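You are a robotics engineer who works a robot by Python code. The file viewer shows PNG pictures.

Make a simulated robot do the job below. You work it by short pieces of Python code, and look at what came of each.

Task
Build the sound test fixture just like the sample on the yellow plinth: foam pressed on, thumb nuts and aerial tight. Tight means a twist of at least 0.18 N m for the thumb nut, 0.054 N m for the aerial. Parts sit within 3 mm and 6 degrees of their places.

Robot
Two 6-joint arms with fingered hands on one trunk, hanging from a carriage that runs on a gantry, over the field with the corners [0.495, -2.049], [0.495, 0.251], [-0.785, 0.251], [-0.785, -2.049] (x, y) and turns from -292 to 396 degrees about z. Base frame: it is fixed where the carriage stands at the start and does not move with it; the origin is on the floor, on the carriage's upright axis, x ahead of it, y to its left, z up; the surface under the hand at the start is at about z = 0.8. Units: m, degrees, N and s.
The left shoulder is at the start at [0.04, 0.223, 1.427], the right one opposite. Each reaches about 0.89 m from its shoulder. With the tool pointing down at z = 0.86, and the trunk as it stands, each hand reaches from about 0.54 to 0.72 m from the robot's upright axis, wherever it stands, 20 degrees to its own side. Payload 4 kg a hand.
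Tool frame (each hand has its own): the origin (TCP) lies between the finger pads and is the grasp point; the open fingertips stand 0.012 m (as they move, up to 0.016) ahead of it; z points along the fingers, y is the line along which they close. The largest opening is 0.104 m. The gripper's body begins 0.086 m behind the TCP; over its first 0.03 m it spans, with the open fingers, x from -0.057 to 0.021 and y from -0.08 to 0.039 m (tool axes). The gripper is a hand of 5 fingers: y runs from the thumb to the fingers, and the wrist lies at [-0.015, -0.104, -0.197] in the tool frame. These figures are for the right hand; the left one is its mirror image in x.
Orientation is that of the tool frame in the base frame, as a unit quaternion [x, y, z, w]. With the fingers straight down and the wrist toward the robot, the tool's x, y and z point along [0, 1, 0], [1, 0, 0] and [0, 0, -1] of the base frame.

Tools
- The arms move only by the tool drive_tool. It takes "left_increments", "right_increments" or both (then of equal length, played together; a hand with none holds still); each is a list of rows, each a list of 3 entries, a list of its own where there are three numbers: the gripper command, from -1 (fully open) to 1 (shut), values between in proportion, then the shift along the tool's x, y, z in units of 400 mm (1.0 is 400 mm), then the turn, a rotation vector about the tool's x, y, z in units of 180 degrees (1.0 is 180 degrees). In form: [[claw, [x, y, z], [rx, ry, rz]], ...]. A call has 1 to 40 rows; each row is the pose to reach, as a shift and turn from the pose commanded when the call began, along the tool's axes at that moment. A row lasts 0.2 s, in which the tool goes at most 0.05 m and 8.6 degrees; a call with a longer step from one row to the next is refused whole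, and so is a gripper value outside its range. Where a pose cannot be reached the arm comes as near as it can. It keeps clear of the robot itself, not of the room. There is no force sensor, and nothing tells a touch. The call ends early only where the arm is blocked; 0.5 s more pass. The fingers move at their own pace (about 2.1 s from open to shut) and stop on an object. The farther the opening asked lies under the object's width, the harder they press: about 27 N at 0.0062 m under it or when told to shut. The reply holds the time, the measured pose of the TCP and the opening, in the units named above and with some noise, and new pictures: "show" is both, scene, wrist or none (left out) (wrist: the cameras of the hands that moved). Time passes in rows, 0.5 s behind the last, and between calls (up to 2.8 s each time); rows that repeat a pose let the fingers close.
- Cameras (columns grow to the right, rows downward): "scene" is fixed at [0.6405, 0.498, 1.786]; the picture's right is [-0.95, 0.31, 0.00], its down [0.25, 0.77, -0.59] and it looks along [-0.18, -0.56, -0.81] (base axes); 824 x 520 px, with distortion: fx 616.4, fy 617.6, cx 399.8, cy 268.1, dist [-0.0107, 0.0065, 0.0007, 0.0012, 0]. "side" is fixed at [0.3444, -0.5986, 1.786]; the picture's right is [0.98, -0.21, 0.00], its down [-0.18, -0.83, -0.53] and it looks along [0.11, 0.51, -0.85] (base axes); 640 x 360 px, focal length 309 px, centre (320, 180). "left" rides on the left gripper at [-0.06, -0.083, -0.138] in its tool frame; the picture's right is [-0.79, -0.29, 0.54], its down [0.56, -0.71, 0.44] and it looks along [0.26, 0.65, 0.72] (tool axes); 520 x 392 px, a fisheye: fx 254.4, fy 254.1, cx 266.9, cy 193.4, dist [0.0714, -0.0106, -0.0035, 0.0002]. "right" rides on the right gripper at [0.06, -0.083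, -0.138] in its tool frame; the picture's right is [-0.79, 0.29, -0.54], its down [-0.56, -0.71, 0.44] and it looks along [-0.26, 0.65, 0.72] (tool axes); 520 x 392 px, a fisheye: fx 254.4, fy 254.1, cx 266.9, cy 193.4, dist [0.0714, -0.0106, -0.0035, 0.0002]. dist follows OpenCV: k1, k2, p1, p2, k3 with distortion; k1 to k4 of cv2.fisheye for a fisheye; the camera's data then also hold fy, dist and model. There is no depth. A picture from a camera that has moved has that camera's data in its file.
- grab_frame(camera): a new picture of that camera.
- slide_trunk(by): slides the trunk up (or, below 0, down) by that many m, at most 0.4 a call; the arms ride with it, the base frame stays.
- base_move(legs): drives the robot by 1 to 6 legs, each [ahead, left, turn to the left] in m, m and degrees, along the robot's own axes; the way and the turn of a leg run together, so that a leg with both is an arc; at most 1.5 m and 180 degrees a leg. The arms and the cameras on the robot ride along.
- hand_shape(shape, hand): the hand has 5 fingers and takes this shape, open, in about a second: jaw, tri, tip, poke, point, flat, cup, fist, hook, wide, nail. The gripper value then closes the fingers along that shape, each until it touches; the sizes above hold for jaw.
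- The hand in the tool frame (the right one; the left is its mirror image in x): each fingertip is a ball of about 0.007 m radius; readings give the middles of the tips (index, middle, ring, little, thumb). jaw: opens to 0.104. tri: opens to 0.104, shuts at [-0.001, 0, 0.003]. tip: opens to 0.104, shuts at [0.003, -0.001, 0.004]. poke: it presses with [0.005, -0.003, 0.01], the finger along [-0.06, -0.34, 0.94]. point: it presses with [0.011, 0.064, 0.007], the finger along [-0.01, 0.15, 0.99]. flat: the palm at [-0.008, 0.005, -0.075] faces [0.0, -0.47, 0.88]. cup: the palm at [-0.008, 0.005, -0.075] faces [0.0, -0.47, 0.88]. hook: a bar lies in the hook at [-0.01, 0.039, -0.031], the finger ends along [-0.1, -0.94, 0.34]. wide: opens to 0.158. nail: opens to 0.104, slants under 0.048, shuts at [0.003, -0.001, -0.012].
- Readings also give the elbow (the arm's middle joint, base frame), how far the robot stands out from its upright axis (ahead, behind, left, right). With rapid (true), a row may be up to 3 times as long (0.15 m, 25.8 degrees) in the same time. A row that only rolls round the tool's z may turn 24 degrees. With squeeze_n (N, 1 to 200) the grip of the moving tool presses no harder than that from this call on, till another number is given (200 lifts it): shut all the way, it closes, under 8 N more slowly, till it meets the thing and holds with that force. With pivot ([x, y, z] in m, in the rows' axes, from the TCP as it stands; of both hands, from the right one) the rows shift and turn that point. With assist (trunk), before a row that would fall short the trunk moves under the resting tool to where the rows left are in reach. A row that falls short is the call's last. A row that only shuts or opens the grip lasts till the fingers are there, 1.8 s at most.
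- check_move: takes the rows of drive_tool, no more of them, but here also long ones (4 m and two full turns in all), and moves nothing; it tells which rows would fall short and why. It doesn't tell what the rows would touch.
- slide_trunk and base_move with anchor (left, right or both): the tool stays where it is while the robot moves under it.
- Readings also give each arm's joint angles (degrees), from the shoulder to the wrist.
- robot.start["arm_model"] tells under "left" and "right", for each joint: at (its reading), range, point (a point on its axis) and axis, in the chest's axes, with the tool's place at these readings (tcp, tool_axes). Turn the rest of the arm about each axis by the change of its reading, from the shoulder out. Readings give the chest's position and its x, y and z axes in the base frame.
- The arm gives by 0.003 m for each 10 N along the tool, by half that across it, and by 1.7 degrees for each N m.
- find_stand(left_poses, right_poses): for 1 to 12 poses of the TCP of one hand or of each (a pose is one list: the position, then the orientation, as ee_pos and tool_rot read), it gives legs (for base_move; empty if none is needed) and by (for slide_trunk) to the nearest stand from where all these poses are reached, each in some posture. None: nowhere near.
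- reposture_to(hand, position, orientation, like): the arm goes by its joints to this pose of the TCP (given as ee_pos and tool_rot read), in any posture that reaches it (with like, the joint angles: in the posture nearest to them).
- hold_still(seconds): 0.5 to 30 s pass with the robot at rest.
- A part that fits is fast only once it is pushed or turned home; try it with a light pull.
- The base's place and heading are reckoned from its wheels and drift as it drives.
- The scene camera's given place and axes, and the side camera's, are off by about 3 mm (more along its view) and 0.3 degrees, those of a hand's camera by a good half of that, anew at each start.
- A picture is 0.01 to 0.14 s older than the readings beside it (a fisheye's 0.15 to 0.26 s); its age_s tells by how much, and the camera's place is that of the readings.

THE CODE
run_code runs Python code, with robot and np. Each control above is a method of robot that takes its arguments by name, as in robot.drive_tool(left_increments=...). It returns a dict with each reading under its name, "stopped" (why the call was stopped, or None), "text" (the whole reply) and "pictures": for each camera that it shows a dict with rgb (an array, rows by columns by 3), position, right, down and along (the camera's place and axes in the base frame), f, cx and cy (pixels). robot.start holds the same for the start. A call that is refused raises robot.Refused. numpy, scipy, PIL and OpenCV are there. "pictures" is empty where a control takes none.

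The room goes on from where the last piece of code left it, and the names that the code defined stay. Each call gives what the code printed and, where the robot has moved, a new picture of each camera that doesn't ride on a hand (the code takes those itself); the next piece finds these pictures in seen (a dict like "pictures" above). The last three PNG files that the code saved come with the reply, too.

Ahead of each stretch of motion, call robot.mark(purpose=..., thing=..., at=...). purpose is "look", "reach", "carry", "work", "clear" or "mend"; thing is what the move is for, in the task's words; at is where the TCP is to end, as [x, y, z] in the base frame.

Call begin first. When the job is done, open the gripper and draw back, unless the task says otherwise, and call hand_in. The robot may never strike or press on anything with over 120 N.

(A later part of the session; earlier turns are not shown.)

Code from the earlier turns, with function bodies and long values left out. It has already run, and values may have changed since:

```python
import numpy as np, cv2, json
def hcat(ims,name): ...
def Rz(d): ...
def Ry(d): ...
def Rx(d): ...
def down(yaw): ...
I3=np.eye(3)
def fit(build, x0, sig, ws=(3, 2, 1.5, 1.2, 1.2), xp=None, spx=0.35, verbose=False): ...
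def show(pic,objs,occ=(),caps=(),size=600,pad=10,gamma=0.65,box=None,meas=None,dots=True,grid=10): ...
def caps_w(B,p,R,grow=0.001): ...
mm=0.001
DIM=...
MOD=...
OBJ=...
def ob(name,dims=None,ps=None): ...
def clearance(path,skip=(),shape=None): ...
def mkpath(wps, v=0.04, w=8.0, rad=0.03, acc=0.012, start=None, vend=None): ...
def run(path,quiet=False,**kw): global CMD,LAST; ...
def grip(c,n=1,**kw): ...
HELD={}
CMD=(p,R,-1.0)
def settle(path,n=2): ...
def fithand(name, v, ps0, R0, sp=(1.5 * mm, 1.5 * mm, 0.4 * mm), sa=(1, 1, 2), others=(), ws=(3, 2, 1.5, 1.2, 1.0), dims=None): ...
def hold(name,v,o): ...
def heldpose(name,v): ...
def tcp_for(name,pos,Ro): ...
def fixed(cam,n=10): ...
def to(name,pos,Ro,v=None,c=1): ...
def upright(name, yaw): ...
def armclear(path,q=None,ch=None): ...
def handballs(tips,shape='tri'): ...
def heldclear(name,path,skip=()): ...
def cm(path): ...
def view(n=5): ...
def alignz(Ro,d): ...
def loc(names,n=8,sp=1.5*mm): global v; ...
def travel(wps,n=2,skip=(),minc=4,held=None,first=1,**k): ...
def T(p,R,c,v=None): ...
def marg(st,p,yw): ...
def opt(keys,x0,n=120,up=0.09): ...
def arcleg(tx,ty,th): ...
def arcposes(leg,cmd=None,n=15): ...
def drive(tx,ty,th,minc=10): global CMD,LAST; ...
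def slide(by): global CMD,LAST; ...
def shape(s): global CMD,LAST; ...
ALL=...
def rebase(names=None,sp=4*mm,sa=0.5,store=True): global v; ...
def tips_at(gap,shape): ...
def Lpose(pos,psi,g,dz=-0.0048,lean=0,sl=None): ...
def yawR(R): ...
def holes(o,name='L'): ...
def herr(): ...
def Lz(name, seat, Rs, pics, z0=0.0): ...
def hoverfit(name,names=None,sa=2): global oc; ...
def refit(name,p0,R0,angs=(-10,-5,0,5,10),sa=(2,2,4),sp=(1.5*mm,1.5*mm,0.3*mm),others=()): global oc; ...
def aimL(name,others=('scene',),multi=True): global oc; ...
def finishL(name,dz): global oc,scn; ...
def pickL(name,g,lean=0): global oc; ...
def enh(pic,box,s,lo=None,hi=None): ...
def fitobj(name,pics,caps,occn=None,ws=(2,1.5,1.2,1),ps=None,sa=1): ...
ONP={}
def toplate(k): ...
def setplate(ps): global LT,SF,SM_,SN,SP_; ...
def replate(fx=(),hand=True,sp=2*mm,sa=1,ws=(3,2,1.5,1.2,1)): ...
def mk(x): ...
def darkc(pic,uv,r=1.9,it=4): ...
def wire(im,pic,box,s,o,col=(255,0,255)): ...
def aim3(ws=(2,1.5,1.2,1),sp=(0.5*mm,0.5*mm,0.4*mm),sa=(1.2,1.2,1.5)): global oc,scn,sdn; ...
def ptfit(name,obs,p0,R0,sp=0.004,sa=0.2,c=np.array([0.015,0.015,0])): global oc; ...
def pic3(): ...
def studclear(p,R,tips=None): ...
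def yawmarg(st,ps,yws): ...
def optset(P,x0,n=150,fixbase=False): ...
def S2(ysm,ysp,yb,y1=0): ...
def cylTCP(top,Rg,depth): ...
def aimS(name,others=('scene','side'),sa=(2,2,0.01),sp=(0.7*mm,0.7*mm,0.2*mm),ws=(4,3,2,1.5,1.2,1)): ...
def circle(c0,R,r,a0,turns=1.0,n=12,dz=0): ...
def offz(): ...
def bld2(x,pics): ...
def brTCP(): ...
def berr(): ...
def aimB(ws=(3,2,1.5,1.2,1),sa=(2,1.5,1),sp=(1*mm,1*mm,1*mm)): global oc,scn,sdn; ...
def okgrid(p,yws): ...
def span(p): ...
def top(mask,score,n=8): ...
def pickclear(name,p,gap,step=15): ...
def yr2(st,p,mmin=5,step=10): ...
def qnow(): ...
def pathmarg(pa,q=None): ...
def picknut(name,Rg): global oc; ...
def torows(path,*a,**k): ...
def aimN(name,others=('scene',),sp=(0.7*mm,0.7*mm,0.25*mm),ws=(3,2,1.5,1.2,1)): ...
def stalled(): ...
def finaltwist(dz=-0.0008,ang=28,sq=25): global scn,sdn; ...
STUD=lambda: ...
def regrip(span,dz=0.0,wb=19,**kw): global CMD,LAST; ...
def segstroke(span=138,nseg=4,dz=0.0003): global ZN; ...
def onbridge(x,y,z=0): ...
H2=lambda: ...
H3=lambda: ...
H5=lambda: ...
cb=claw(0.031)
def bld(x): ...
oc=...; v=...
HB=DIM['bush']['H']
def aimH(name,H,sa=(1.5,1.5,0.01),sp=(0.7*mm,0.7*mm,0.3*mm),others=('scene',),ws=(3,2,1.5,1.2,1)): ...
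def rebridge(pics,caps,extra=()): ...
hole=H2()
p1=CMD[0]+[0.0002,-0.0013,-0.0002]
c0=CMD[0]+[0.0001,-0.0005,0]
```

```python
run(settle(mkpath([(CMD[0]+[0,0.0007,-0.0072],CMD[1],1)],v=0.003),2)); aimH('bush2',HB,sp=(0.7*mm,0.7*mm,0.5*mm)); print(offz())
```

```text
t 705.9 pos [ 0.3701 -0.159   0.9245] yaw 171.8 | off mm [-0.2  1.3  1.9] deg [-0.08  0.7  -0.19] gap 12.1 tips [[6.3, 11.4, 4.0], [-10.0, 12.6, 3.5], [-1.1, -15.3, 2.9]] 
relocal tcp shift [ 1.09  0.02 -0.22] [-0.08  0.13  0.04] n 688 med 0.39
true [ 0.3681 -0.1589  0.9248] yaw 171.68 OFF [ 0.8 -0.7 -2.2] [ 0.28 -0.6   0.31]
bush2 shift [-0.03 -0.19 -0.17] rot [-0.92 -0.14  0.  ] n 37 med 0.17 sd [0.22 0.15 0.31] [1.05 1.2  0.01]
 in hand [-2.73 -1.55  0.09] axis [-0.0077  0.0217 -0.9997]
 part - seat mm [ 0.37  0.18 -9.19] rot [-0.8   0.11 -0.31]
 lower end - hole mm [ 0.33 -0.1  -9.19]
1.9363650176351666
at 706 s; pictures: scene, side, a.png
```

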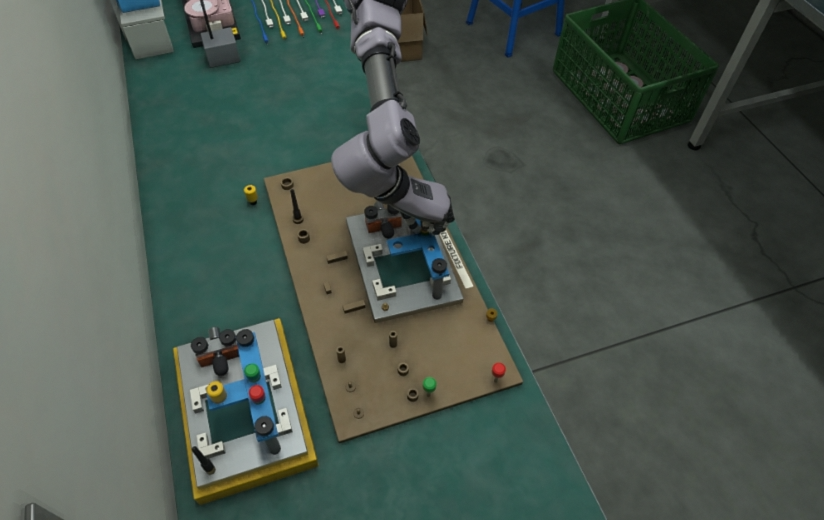

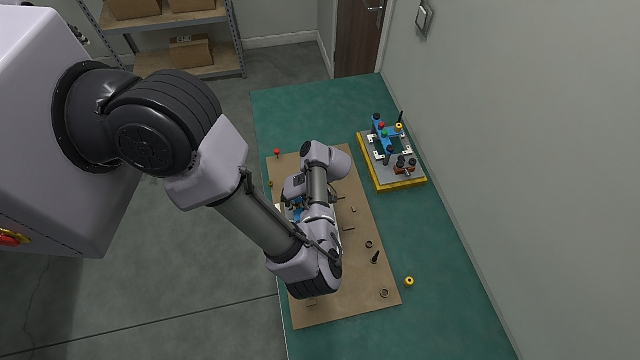

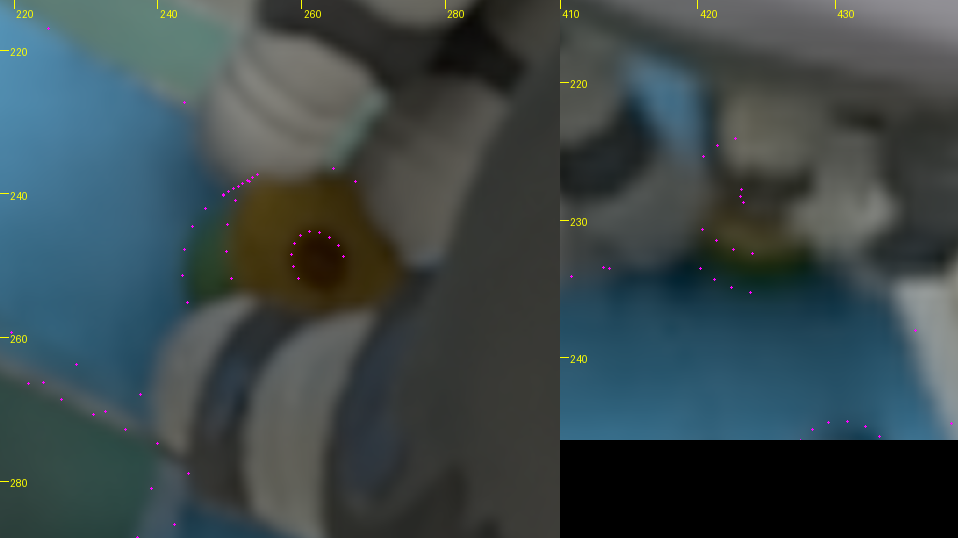

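```python
robot.mark(purpose='clear',thing='bush',at=(hole+[0,0,0.03]).tolist())
w=(CMD[0],CMD[1],cb); run([w,w],quiet=True)
HELD.pop('bush2'); OBJ['bush2'][1:4]=list(hole+[0,0,0.0085])
def seatz(name,xy,z0,pics,sxy=0.25*mm):
    pr=MOD[OBJ[name][0]](DIM[OBJ[name][0]]); occ=[ob(k) for k in OBJ if k not in HELD and k!=name]
    x,inf=fit(lambda x:[(q,[(pr,I3,np.array([xy[0]+x[0],xy[1]+x[1],z0+x[2]]))],occ,v['caps']) for q in pics],np.zeros(3),[sxy,sxy,2*mm],(3,2,1.5,1.2,1))
    print(name,'top over bridge %.2f'%((z0+x[2]-OBJ['bridge'][3])*1e3),'sd %.2f'%(inf['sd'][2]*1e3),'xy',(x[:2]*1e3).round(2),'n',inf['n'],'med %.2f'%inf['med']); return np.array([xy[0]+x[0],xy[1]+x[1],z0+x[2]])
loc([k for k in ALL if k!='bush2'],20); scn=fixed('scene',25)
seatz('bush2',hole,hole[2]+0.009,[v['c']]); pz=seatz('bush2',hole,hole[2]+0.009,[v['c'],scn]); OBJ['bush2'][1:4]=list(pz)
hcat([show(v['c'],[ob('bush2')],caps=v['caps'],size=600,pad=25,gamma=0.6),show(scn,[ob('bush2')],caps=v['caps'],size=500,pad=10)],'a.png')
```

```text
relocal tcp shift [ 1.03  0.03 -0.49] [-0.06  0.12  0.03] n 663 med 0.39
true [ 0.3682 -0.1589  0.9247] yaw 171.67 OFF [ 0.7 -0.7 -2.1] [ 0.28 -0.57  0.33]
bush2 top over bridge 8.38 sd 0.35 xy [0.28 0.43] n 49 med 0.24
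bush2 top over bridge 8.12 sd 0.21 xy [0.07 0.55] n 73 med 0.16
at 708 s; pictures: scene, side, a.png
```

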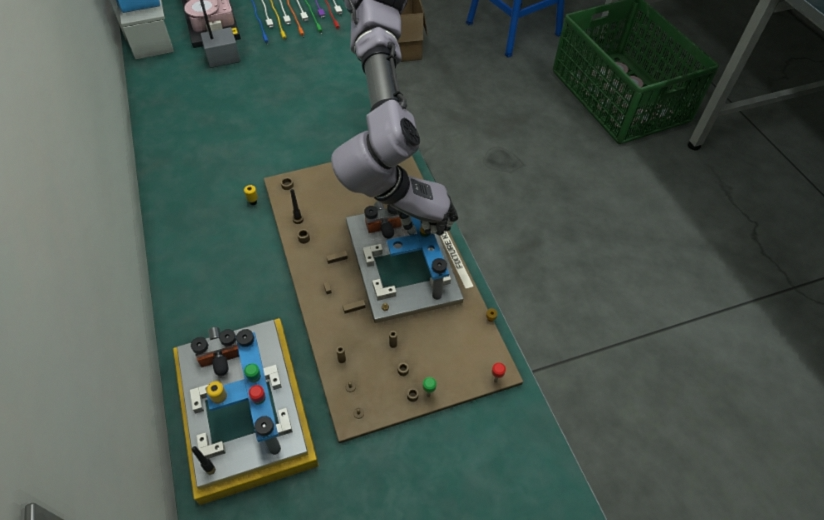

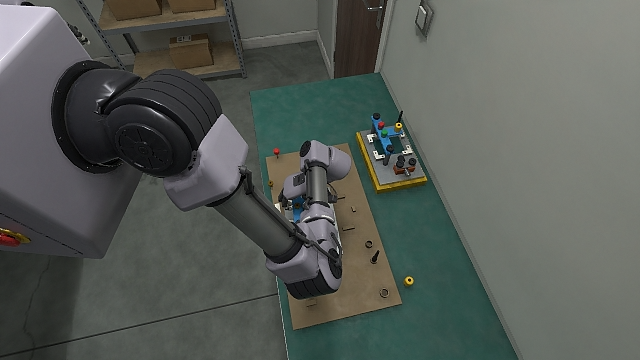

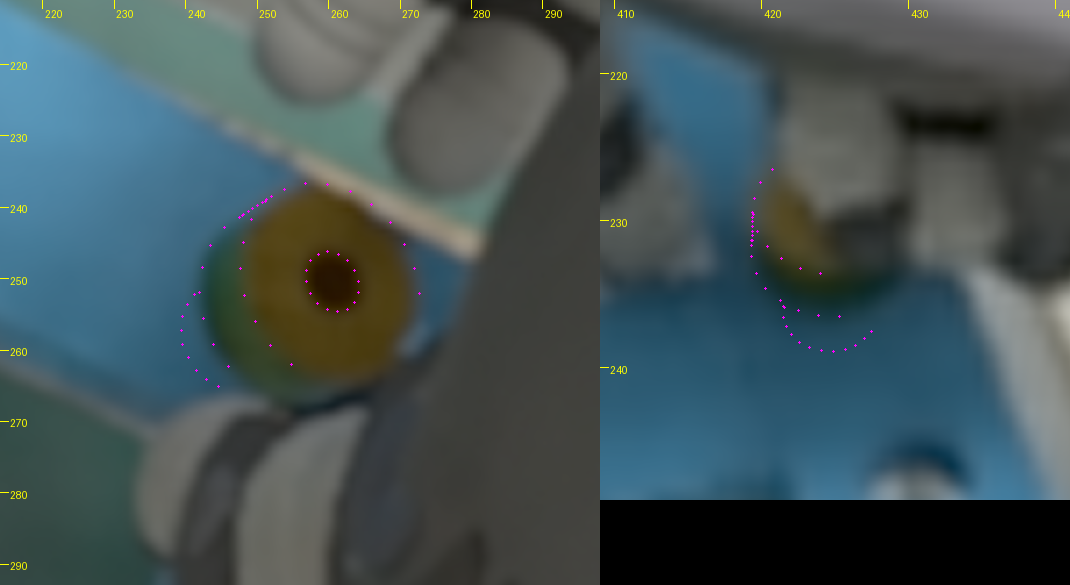

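```python
def toplate(p):
    ps=OBJ['plate']; return Rz(ps[4]).T@(np.array(p,float)-np.array(ps[1:4],float))
ONP['bush2']=(toplate(pz),0); setplate(OBJ['plate'][1:])
OFFP=np.array([0.8,-0.5,-2.0])*mm; OFFR=I3; best=None
for yw in (150,170):
    Rg=down(yw); pg=cylTCP(OBJ['bush1'][1:4],Rg,0.0035)
    wps=[(CMD[0]+[0,0,0.026],CMD[1],cb),(np.array([0.315,-0.04,0.945]),down((172+yw)/2),cb),T(pg+[0,-0.002,0.05],Rg,cb),T(pg+[0,0,0.014],Rg,cb,0.012)]
    pa=mkpath(wps,rad=0.025,w=8.3); c=clearance(pa[2:],('bush1',)); print(yw,len(pa),pathmarg(pa),cm(pa)[:40],c,armclear(pa)[0],clearance([(pg,Rg,cb)],('bush1',)))
robot.mark(purpose='reach',thing='bush',at=pg.tolist())
travel(wps,rad=0.025,w=8.3,skip=('bush1',),first=2,minc=8)
im=hoverfit('bush1',sa=0.01); print((v['p']-pg)*1e3, OBJ['bush1'])
o1=fithand('bush1',v,np.array(OBJ['bush1'][1:4]),I3,sp=(3*mm,3*mm,4*mm),sa=(.01,.01,.01)); print(o1[2], (v['R'].T@(o1[2]-v['p'])*1e3).round(2))
hcat([im,show(v['c'],[ob('bush1')],caps=v['caps'],size=600,pad=25,gamma=0.6)],'a.png')
```

```text
150 12 (14.5, 6.4, array([ -0.1322,   3.4926,  79.4077,  41.2676, -74.4126, -87.1378])) every row is in reach {'nut3': np.float64(13.0), 'bush2': np.float64(18.8), 'stat': np.float64(22.2)} 34 {'stat': np.float64(10.2), 'plate': np.float64(31.7), 'nut3': np.float64(39.8)}
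170 12 (13.8, 7.7, array([   6.5262,    2.7531,   71.4866,   39.455 ,  -85.4915, -103.9331])) every row is in reach {'nut3': np.float64(12.7), 'bush2': np.float64(19.3), 'stat': np.float64(22.2)} 47 {'stat': np.float64(10.2), 'nut3': np.float64(32.6), 'plate': np.float64(37.0)}
rows 14 every row is in reach hand {'nut3': 12.7, 'bush2': 19.3, 'stat': 22.2} held None arm 47 step 8.0 q [7.0, 3.0, 71.0, 39.0, -85.0, -104.0]
t 710.5 pos [ 0.2945 -0.0048  0.8479] yaw 169.9 | off mm [-1.9 -0.7  1.5] deg [-0.06  0.25 -0.14] gap 30.6 tips [[8.3, 22.9, 4.9], [-9.1, 21.8, 4.4], [-0.3, -22.9, 3.0]] 
relocal tcp shift [ 0.83 -1.54  0.58] [ 0.12 -0.22 -0.05] n 142 med 0.35
true [ 0.292  -0.0035  0.8489] yaw 169.71 OFF [ 3.   0.2 -2.5] [-0.13 -0.23  0.29]
bush1 shift [-0.14  0.7   0.02] rot [-0. -0. -0.] n 40 med 0.23 sd [0.15 0.13 0.2 ] [0.01 0.01 0.01]
[-2.2372 -0.6539 14.5329] ['bush', np.float64(0.2948132581109566), np.float64(-0.0007101425332579075), np.float64(0.834390315504056), -0.0006384042717417274]
bush1 shift [ 0.43 -0.41  0.9 ] rot [-0. -0. -0.] n 40 med 0.24 sd [0.62 0.59 1.29] [0.01 0.01 0.01]
[ 0.2952 -0.0011  0.8353] [-2.87 -2.87 13.6 ]
at 711 s; pictures: scene, side, a.png
```

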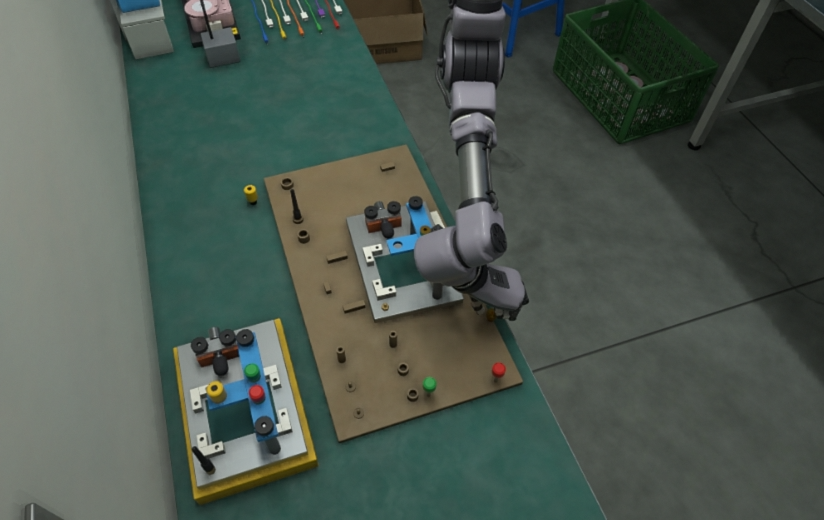

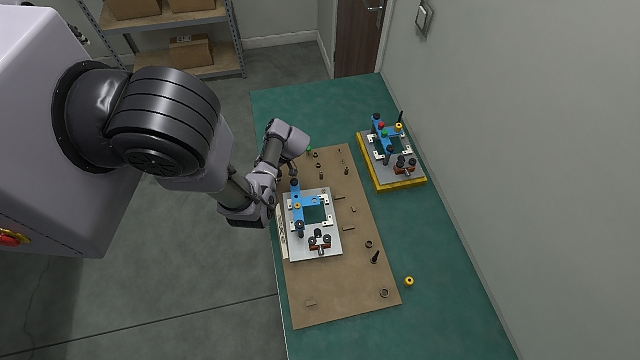

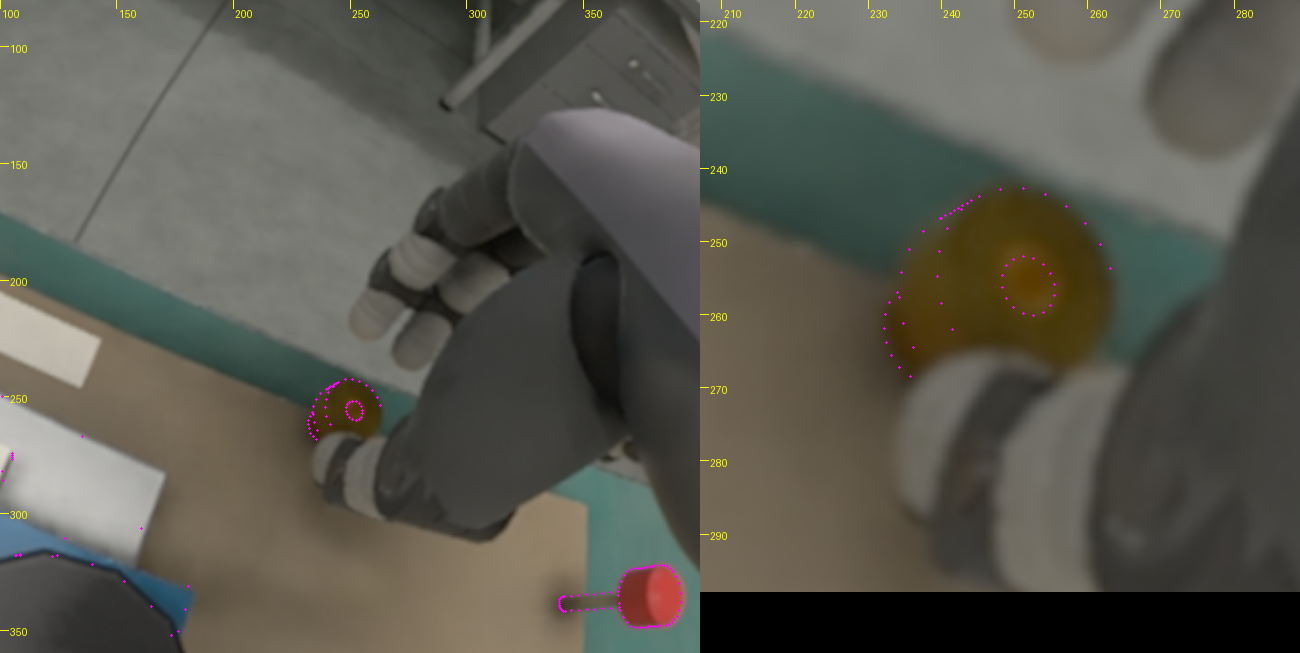

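```python
def relpick(name,tgt,c_open,sq,names,tol=(1.6,1.8,1.6),zs=0.3*mm,vv=0.006,useloc=True):
    global v,oc
    P=np.array(OBJ[name][1:4],float); a=v['R'].T@(P-v['p']); d=v['R']@(a-tgt); print('move',(d*1e3).round(1))
    run(settle(mkpath([(CMD[0]+d,CMD[1],c_open)],v=vv,acc=0.005),2),quiet=True)
    for it in range(2):
        if useloc: loc([k for k in names if k!=name],15)
        else: v=view(15); v['caps']=caps_w(handballs(v['tips']),v['p'],v['R'],0.0005)
        o=fithand(name,v,P,I3,sp=(2*mm,2*mm,zs),sa=(.01,.01,.01)); a=v['R'].T@(o[2]-v['p']); e=a-tgt; print('in tool',(a*1e3).round(2))
        if (np.abs(e)*1e3<=np.array(tol)).all(): break
        assert it==0 and np.abs(e).max()<0.004,'off'
        w=(CMD[0]+v['R']@(e*0.7),CMD[1],c_open); run([w,w],quiet=True)
    grip(1,n=3,squeeze_n=sq)
    if useloc: loc([k for k in names if k!=name],20)
    else: v=view(20); v['caps']=caps_w(handballs(v['tips']),v['p'],v['R'],0.0005)
    oc=fithand(name,v,o[2],I3,sp=(1.5*mm,1.5*mm,0.3*mm),sa=(2,2,.01)); hold(name,v,oc)
    show(v['c'],[oc],caps=v['caps'],size=600,pad=20,gamma=0.6).save('a.png')
relpick('bush1',np.array([-1.5,-1.5,0.0])*mm,cb,8,ALL)
```

```text
move [  1.1   1.5 -14.5]
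relocal tcp shift [ 0.39  0.74 -0.18] [ 0.17 -0.36  0.14] n 114 med 0.29
true [ 0.2942 -0.0011  0.8351] yaw 169.70 OFF [ 1.9 -0.6 -3.3] [-0.44 -0.09  0.3 ]
bush1 shift [0.1  0.12 0.02] rot [ 0. -0. -0.] n 53 med 0.36 sd [0.17 0.17 0.29] [0.01 0.01 0.01]
in tool [-0.64 -0.61  0.72]
t 713.3 pos [ 0.2967 -0.0052  0.8355] yaw 169.9 | off mm [-0.8 -2.7  3.6] deg [-0.06  0.25 -0.14] gap 13.1 tips [[7.3, 12.6, 4.2], [-10.0, 12.3, 4.1], [-0.2, -16.4, 3.1]] 
relocal tcp shift [0.4  0.45 0.31] [ 0.04 -0.28 -0.03] n 115 med 0.30
true [ 0.2941 -0.0016  0.8356] yaw 169.70 OFF [ 2.  -0.1 -3.7] [-0.25 -0.22  0.3 ]
bush1 shift [ 0.52 -0.55  0.02] rot [-1.31  0.43 -0.  ] n 40 med 0.24 sd [0.21 0.18 0.29] [0.6  0.94 0.01]
 in hand [-0.69 -1.22  1.18] axis [-0.0275  0.0012 -0.9996]
at 713 s; pictures: scene, side, a.png
```

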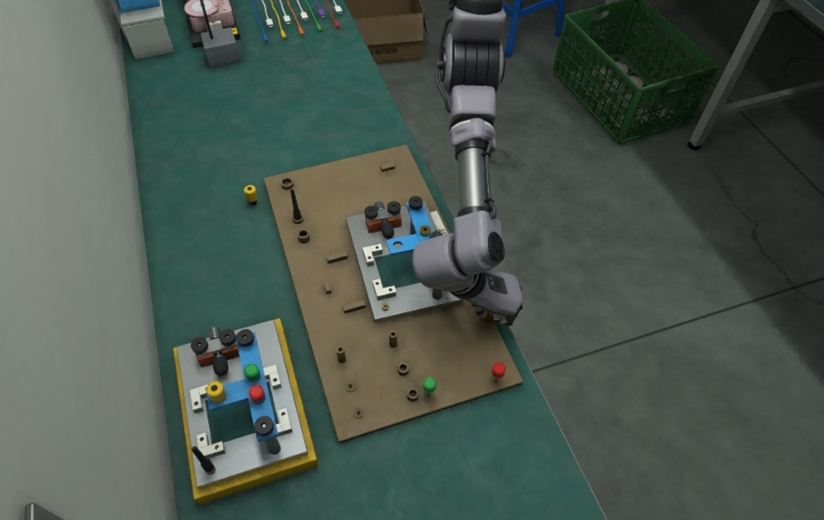

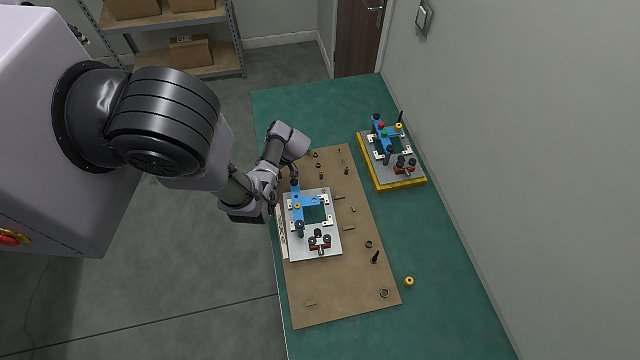

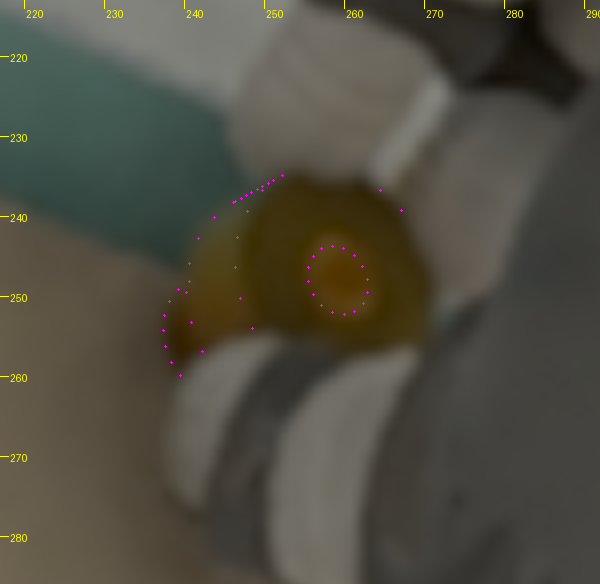

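```python
HELD['bush1']=(HELD['bush1'][0],alignz(HELD['bush1'][1],np.array([-0.008,0.008,-1.])/np.linalg.norm([0.008,0.008,1])))
hole=H3(); Y0=172; Rs=upright('bush1',Y0); OFFP=np.array([1.0,-0.3,-1.9])*mm; OFFR=I3
hv=to('bush1',hole+[0,0,HB+0.0035],Rs)
wps=[(CMD[0]+[0,0,0.06],CMD[1],1),(np.array([0.31,-0.05,0.955]),hv[1],1),(hv[0]+[-0.012,0,0.018],hv[1],1),(hv[0]+[0,0,0.010],hv[1],1),hv+(0.008,)]
pa=mkpath(wps,rad=0.03,w=8.3); print(len(pa),pathmarg(pa),cm(pa)[:60],clearance(pa[2:]),heldclear('bush1',pa[2:-3]))
m=pathmarg(pa); assert m[0]>4 and m[1]<22
robot.mark(purpose='carry',thing='bush',at=tcp_for('bush1',hole+[0,0,0.010],Rs)[0].tolist())
travel(wps,rad=0.03,w=8.3,held='bush1',first=2,minc=5)
aimH('bush1',HB)
```

```text
10 (13.8, 10.4, array([-13.4755,  26.1797, 103.7199,  62.8173, -90.9404, -93.801 ])) every row is in reach {'bridge': np.float64(12.2), 'bush2': np.float64(17.3), 'nut3': np.float64(20.9)} {'bridge': 19.6, 'nut3': 22.8, 'plate': 33.7}
rows 12 every row is in reach hand {'bridge': 12.2, 'bush2': 17.3, 'nut3': 20.9} held {'bridge': 1.6, 'bush2': 16.3, 'nut3': 22.8} arm 43 step 10.0 q [-13.0, 26.0, 104.0, 63.0, -91.0, -94.0]
t 715.9 pos [ 0.3725 -0.122   0.9383] yaw 171.8 | off mm [-0.5 -0.5  1.7] deg [-0.38  0.49 -0.19] gap 12.0 tips [[7.3, 12.6, 4.2], [-10.1, 9.3, 3.9], [1.6, -14.6, 2.6]] 
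relocal tcp shift [ 0.78 -0.98 -1.54] [ 0.02 -0.16 -0.  ] n 848 med 0.36
true [ 0.3699 -0.1212  0.9382] yaw 171.64 OFF [ 1.7  0.4 -1.5] [ 0.21 -0.64  0.36]
bush1 shift [-0.01 -0.24  0.2 ] rot [-0.04 -0.27  0.  ] n 53 med 0.19 sd [0.16 0.12 0.21] [0.46 0.75 0.01]
 in hand [-0.46 -1.24  0.98] axis [-0.0081  0.0128 -0.9999]
 part - seat mm [-0.75 -0.94  3.34] rot [-0.25  0.37 -0.36]
 lower end - hole mm [-0.88 -1.03  3.34]
at 716 s; pictures: scene, side, a.png
```

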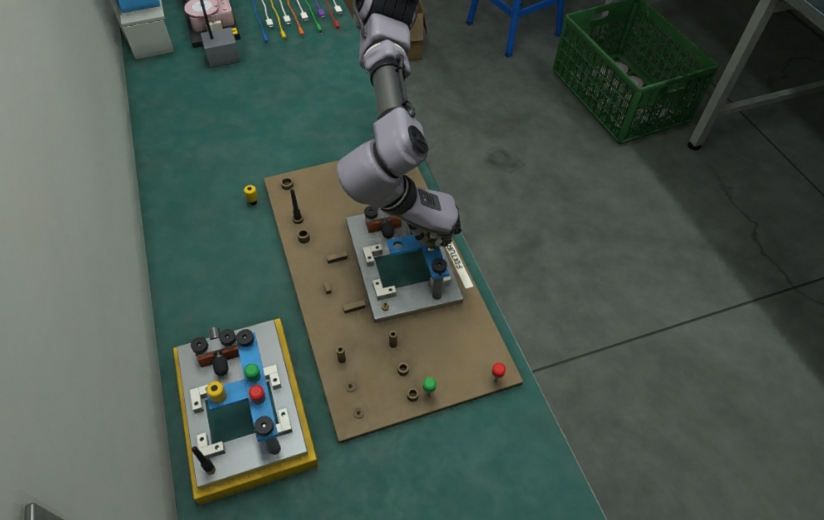

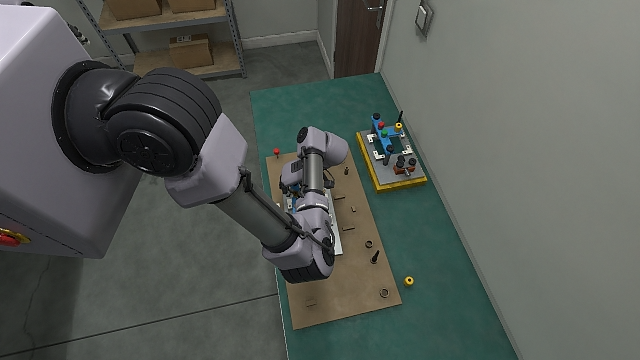

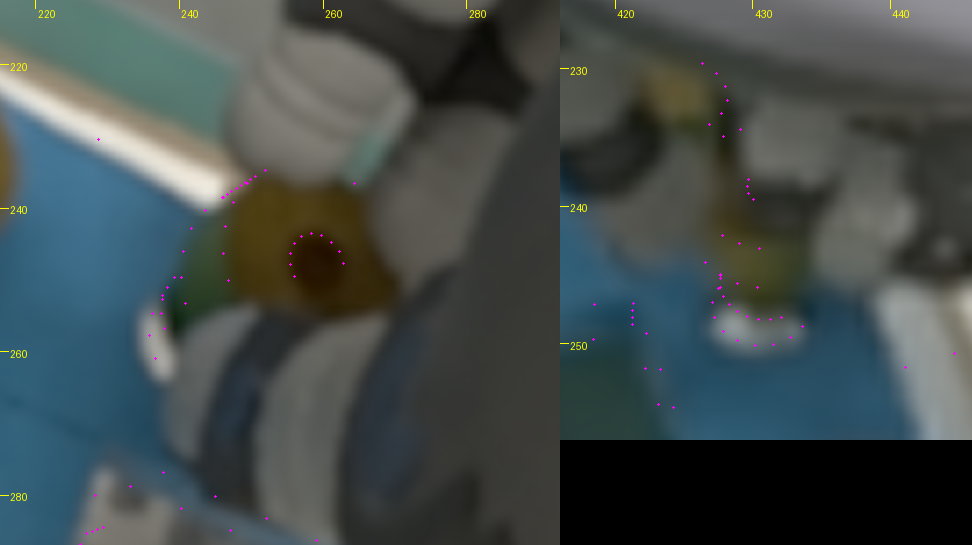

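```python
run(settle(mkpath([(CMD[0]+[0.0008,0.0008,-0.002],CMD[1],1)],v=0.002),2)); aimH('bush1',HB,sp=(0.7*mm,0.7*mm,0.25*mm))
```

```text
t 716.8 pos [ 0.3742 -0.1216  0.9351] yaw 171.8 | off mm [ 0.4 -0.9  0.5] deg [-0.38  0.49 -0.19] gap 11.4 tips [[7.3, 12.6, 4.2], [-10.4, 11.1, 4.6], [-0.1, -15.1, 2.9]] 
relocal tcp shift [-0.2  -0.41 -0.25] [-0.05 -0.04  0.04] n 834 med 0.32
true [ 0.3713 -0.1212  0.9357] yaw 171.67 OFF [ 1.1  1.2 -1.1] [ 0.27 -0.55  0.33]
bush1 shift [0.07 0.27 0.12] rot [-0.9  -0.69  0.  ] n 54 med 0.24 sd [0.16 0.12 0.2 ] [0.51 0.73 0.01]
 in hand [-0.73 -1.27  0.86] axis [-0.0219  0.0271 -0.9994]
 part - seat mm [ 0.71 -0.65  0.98] rot [-1.21 -0.41 -0.34]
 lower end - hole mm [ 0.86 -1.09  0.99]
at 717 s; pictures: scene, side, a.png
```

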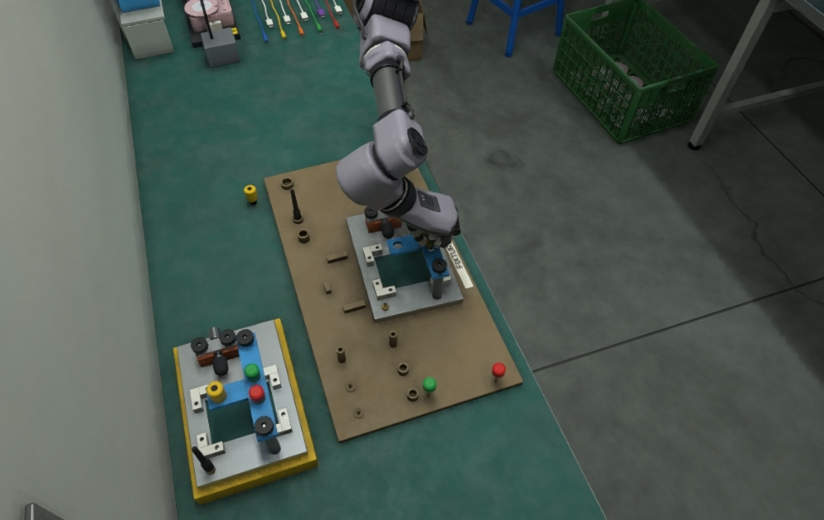

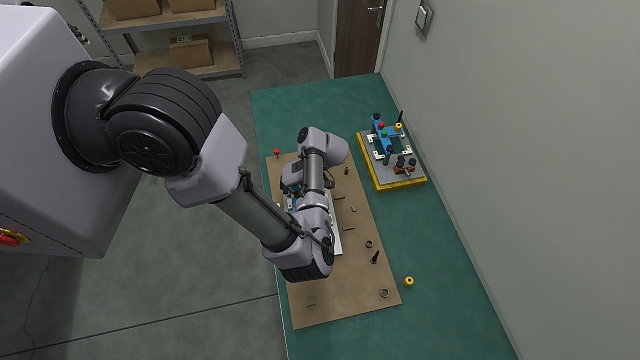

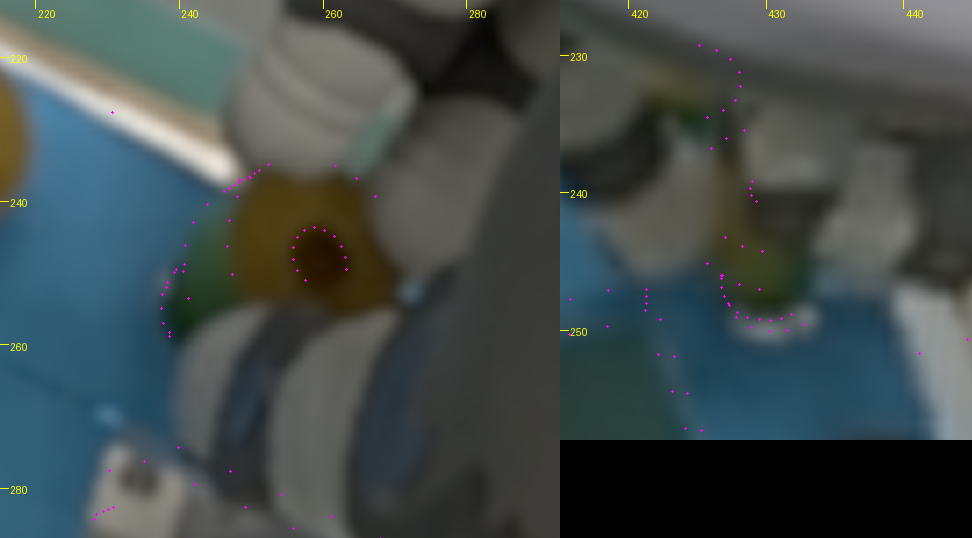

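```python
c0=CMD[0]+[-0.0006,0.0008,-0.0008]
run([(c0,CMD[1],1)]+settle(circle(c0,CMD[1],0.0007,135,turns=1.0,n=9,dz=-0.0028),1)); aimH('bush1',HB,sp=(0.7*mm,0.7*mm,0.4*mm)); print(offz())
```

```text
t 720.1 pos [ 0.3736 -0.1205  0.9335] yaw 171.8 | off mm [ 0.4 -0.6  2.5] deg [-0.46  0.42 -0.19] gap 13.6 tips [[7.5, 13.6, 3.2], [-10.1, 9.9, 2.9], [1.0, -15.0, 3.3]] 
relocal tcp shift [ 0.99 -0.49 -0.16] [0.06 0.1  0.03] n 838 med 0.34
true [ 0.371  -0.1192  0.9335] yaw 171.68 OFF [ 0.9 -0.1 -2.4] [ 0.24 -0.42  0.32]
bush1 shift [-0.11 -0.12  0.  ] rot [ 0.67 -1.15  0.  ] n 41 med 0.31 sd [0.2  0.15 0.29] [1.08 1.21 0.01]
 in hand [-0.59 -1.17  0.85] axis [-0.0075  0.0453 -0.9989]
 part - seat mm [ 0.27  1.25 -1.25] rot [-0.51 -1.7  -0.34]
 lower end - hole mm [ 0.87  1.07 -1.24]
2.488289167780655
at 720 s; pictures: scene, side, a.png
```

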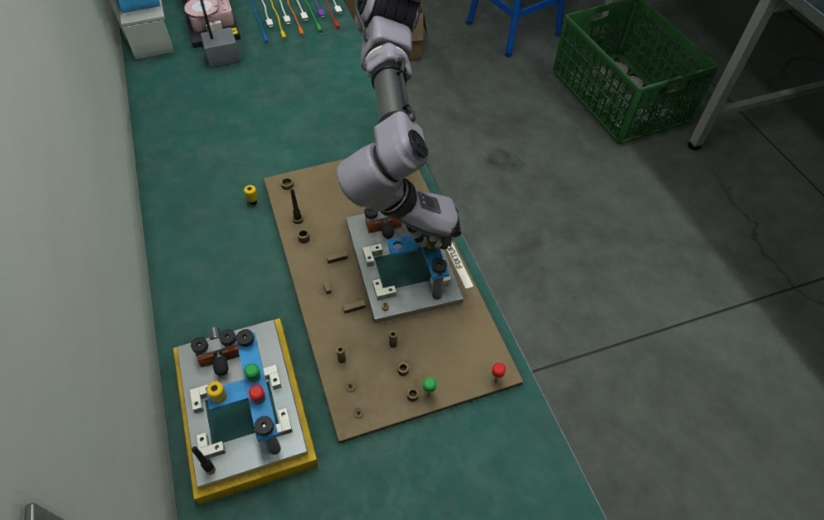

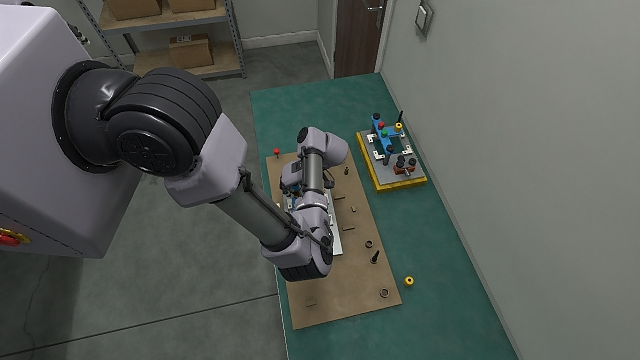

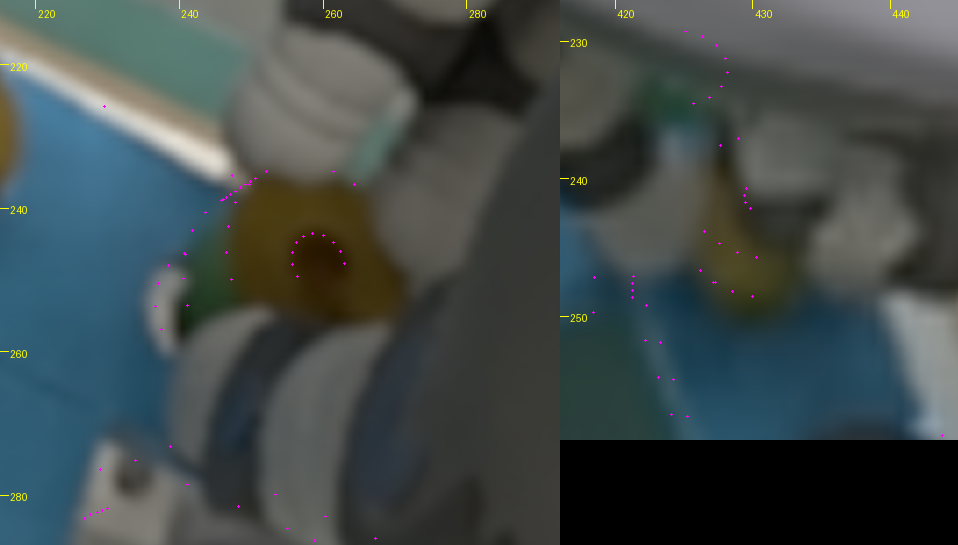

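```python
vv=view(40); loc([k for k in ALL if k!='bush1'],40); scn=fixed('scene',40)
p_,R_=heldpose('bush1',v); outs=[]
for rx,ry in ((0,0),(5,0),(8,0),(5,4),(5,-4)):
    o=fithand('bush1',v,p_,Rx(rx)@Ry(ry)@upright('bush1',Y0),sp=(0.7*mm,0.7*mm,0.5*mm),sa=(4,4,0.01),others=[scn],ws=(2,1.5,1.2,1,1)); print('   top',((o[2]-hole-[0,0,HB])*1e3).round(2),'low',((o[2]-o[1][:,2]*HB-hole)*1e3).round(2),'axis',o[1][:,2]); outs.append(o)
hcat([show(v['c'],[outs[1],ob('bridge')],caps=v['caps'],size=700,box=(228,225,280,272),gamma=0.55),show(scn,[outs[1],ob('bridge')],caps=v['caps'],size=600,box=(420,235,440,255),gamma=0.55)],'a.png')
```

```text
relocal tcp shift [ 0.99 -0.49 -0.16] [0.06 0.1  0.03] n 840 med 0.35
true [ 0.371  -0.1192  0.9335] yaw 171.68 OFF [ 0.9 -0.  -2.4] [ 0.23 -0.42  0.32]
bush1 shift [-0.22  0.02  0.07] rot [ 1.87 -5.01 -0.  ] n 43 med 0.24 sd [0.2  0.14 0.28] [1.34 1.63 0.01]
   top [ 0.05  1.27 -1.18] low [ 1.83  1.94 -1.09] axis [-0.0873 -0.0325  0.9956]
bush1 shift [-0.24  0.02  0.08] rot [-2.37 -5.24 -0.  ] n 43 med 0.24 sd [0.2  0.14 0.28] [1.35 1.64 0.01]
   top [ 0.03  1.27 -1.17] low [ 1.89  2.21 -1.06] axis [-0.0911 -0.046   0.9948]
bush1 shift [-0.25  0.03  0.1 ] rot [-4.58 -5.58 -0.  ] n 43 med 0.24 sd [0.2  0.14 0.28] [1.42 1.66 0.01]
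   top [ 0.02  1.28 -1.15] low [ 1.99  2.5  -1.01] axis [-0.0967 -0.0597  0.9935]
bush1 shift [-0.17 -0.    0.13] rot [-2.45 -8.18 -0.  ] n 42 med 0.25 sd [0.21 0.15 0.31] [1.37 1.73 0.01]
   top [ 0.1   1.25 -1.12] low [ 1.59  2.15 -1.05] axis [-0.0726 -0.0443  0.9964]
bush1 shift [-0.3   0.04  0.12] rot [-1.54 -2.8  -0.  ] n 44 med 0.27 sd [0.2  0.14 0.27] [1.41 1.6  0.01]
   top [-0.03  1.29 -1.13] low [ 2.39  2.53 -0.95] axis [-0.1182 -0.0603  0.9912]
at 720 s; pictures: a.png
```

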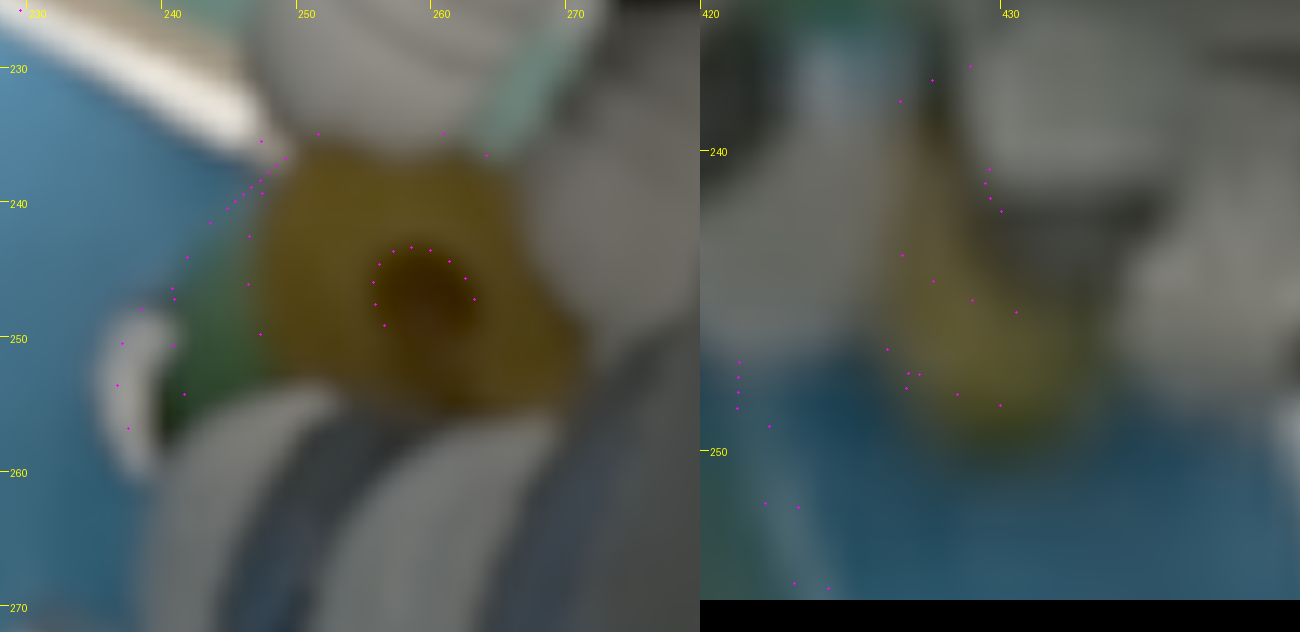

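```python
hold('bush1',v,outs[1]); p1=CMD[0]+[0,0,0.003]
run(settle(mkpath([(p1,CMD[1],1),(p1+[-0.0005,-0.001,0.0008],CMD[1],1)],v=0.002,rad=0.0005),2)); aimH('bush1',HB,sa=(4,4,0.01),sp=(0.7*mm,0.7*mm,0.4*mm)); print(offz())
hcat([show(v['c'],[oc,ob('bridge')],caps=v['caps'],size=700,box=(228,225,280,272),gamma=0.55),show(scn,[oc,ob('bridge')],caps=v['caps'],size=600,box=(420,235,440,255),gamma=0.55)],'a.png')
```

```text
in hand [-0.58 -0.93  0.77] axis [ 0.0558  0.098  -0.9936]
t 721.2 pos [ 0.3732 -0.1211  0.9359] yaw 171.8 | off mm [ 0.5 -0.2  1.1] deg [-0.46  0.42 -0.19] gap 13.6 tips [[7.5, 13.6, 3.2], [-10.1, 9.9, 2.9], [1.0, -15.0, 3.3]] 
relocal tcp shift [ 0.71 -0.27 -1.53] [ 0.02 -0.03  0.12] n 834 med 0.35
true [ 0.3705 -0.1202  0.9359] yaw 171.65 OFF [ 0.8 -0.  -1.1] [ 0.25 -0.48  0.35]
bush1 shift [ 0.48 -0.48  0.38] rot [-1.74  4.89  0.  ] n 55 med 0.20 sd [0.17 0.13 0.24] [0.51 1.02 0.01]
 in hand [-0.18 -1.47  0.38] axis [ 0.0134  0.0182 -0.9997]
 part - seat mm [ 0.08 -0.21  1.64] rot [ 0.88 -0.28  0.15]
 lower end - hole mm [0.17 0.11 1.65]
1.0882891677805873
at 721 s; pictures: scene, side, a.png
```

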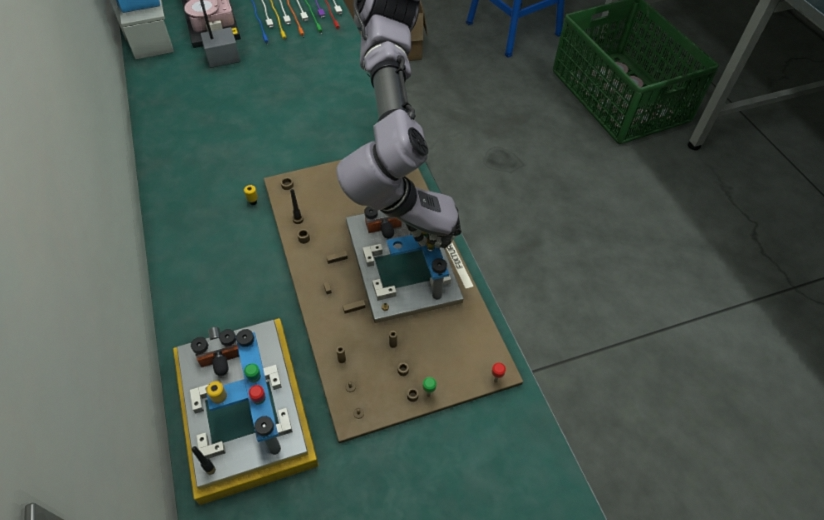

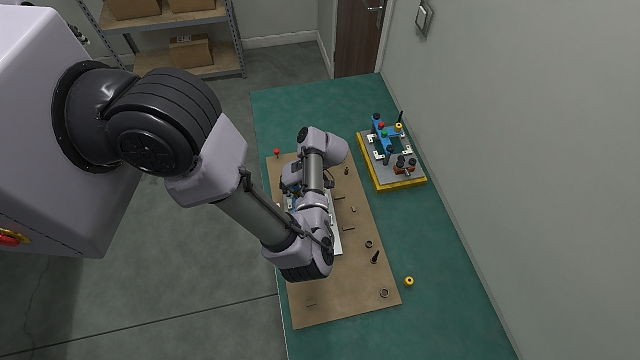

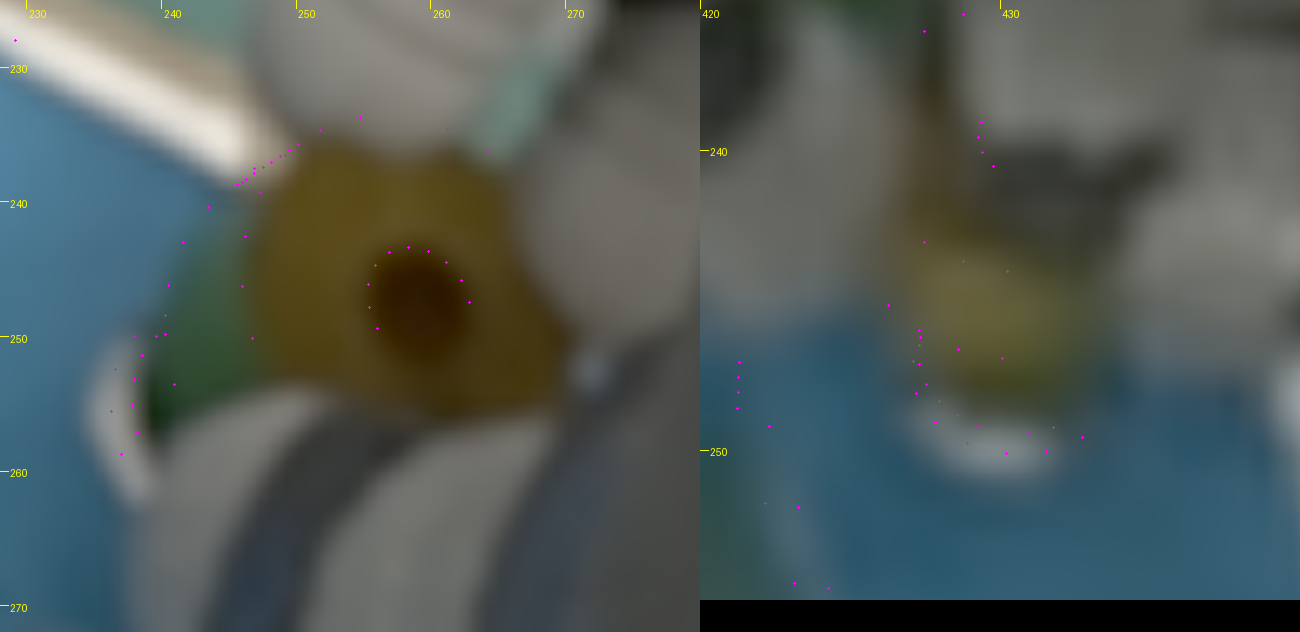

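```python
run(settle(mkpath([(CMD[0]+[0.0002,-0.0002,-0.0042],CMD[1],1)],v=0.0015),2)); aimH('bush1',HB,sa=(2,2,0.01),sp=(0.7*mm,0.7*mm,0.4*mm)); print(offz())
hcat([show(v['c'],[oc,ob('bridge')],caps=v['caps'],size=700,box=(228,225,280,272),gamma=0.55),show(scn,[oc,ob('bridge')],caps=v['caps'],size=600,box=(420,235,440,255),gamma=0.55)],'a.png')
```

```text
t 722.3 pos [ 0.3731 -0.1221  0.9334] yaw 171.8 | off mm [ 0.2 -1.   2.8] deg [-0.46  0.42 -0.19] gap 13.6 tips [[7.5, 13.6, 3.2], [-10.1, 9.9, 2.9], [1.0, -15.0, 3.3]] 
relocal tcp shift [ 0.01 -0.67 -0.01] [-0.04 -0.01  0.09] n 826 med 0.35
true [ 0.3706 -0.1203  0.9327] yaw 171.67 OFF [ 1.  -0.1 -2. ] [ 0.22 -0.51  0.33]
bush1 shift [-0.07  0.03 -0.15] rot [-0.32 -0.83 -0.  ] n 36 med 0.22 sd [0.2  0.15 0.3 ] [1.16 1.58 0.01]
 in hand [-0.19 -1.4   0.54] axis [ 0.01    0.0334 -0.9994]
 part - seat mm [ 0.06 -0.31 -1.73] rot [ 0.58 -1.08  0.18]
 lower end - hole mm [ 0.44 -0.11 -1.72]
2.788289167780622
at 722 s; pictures: scene, side, a.png
```

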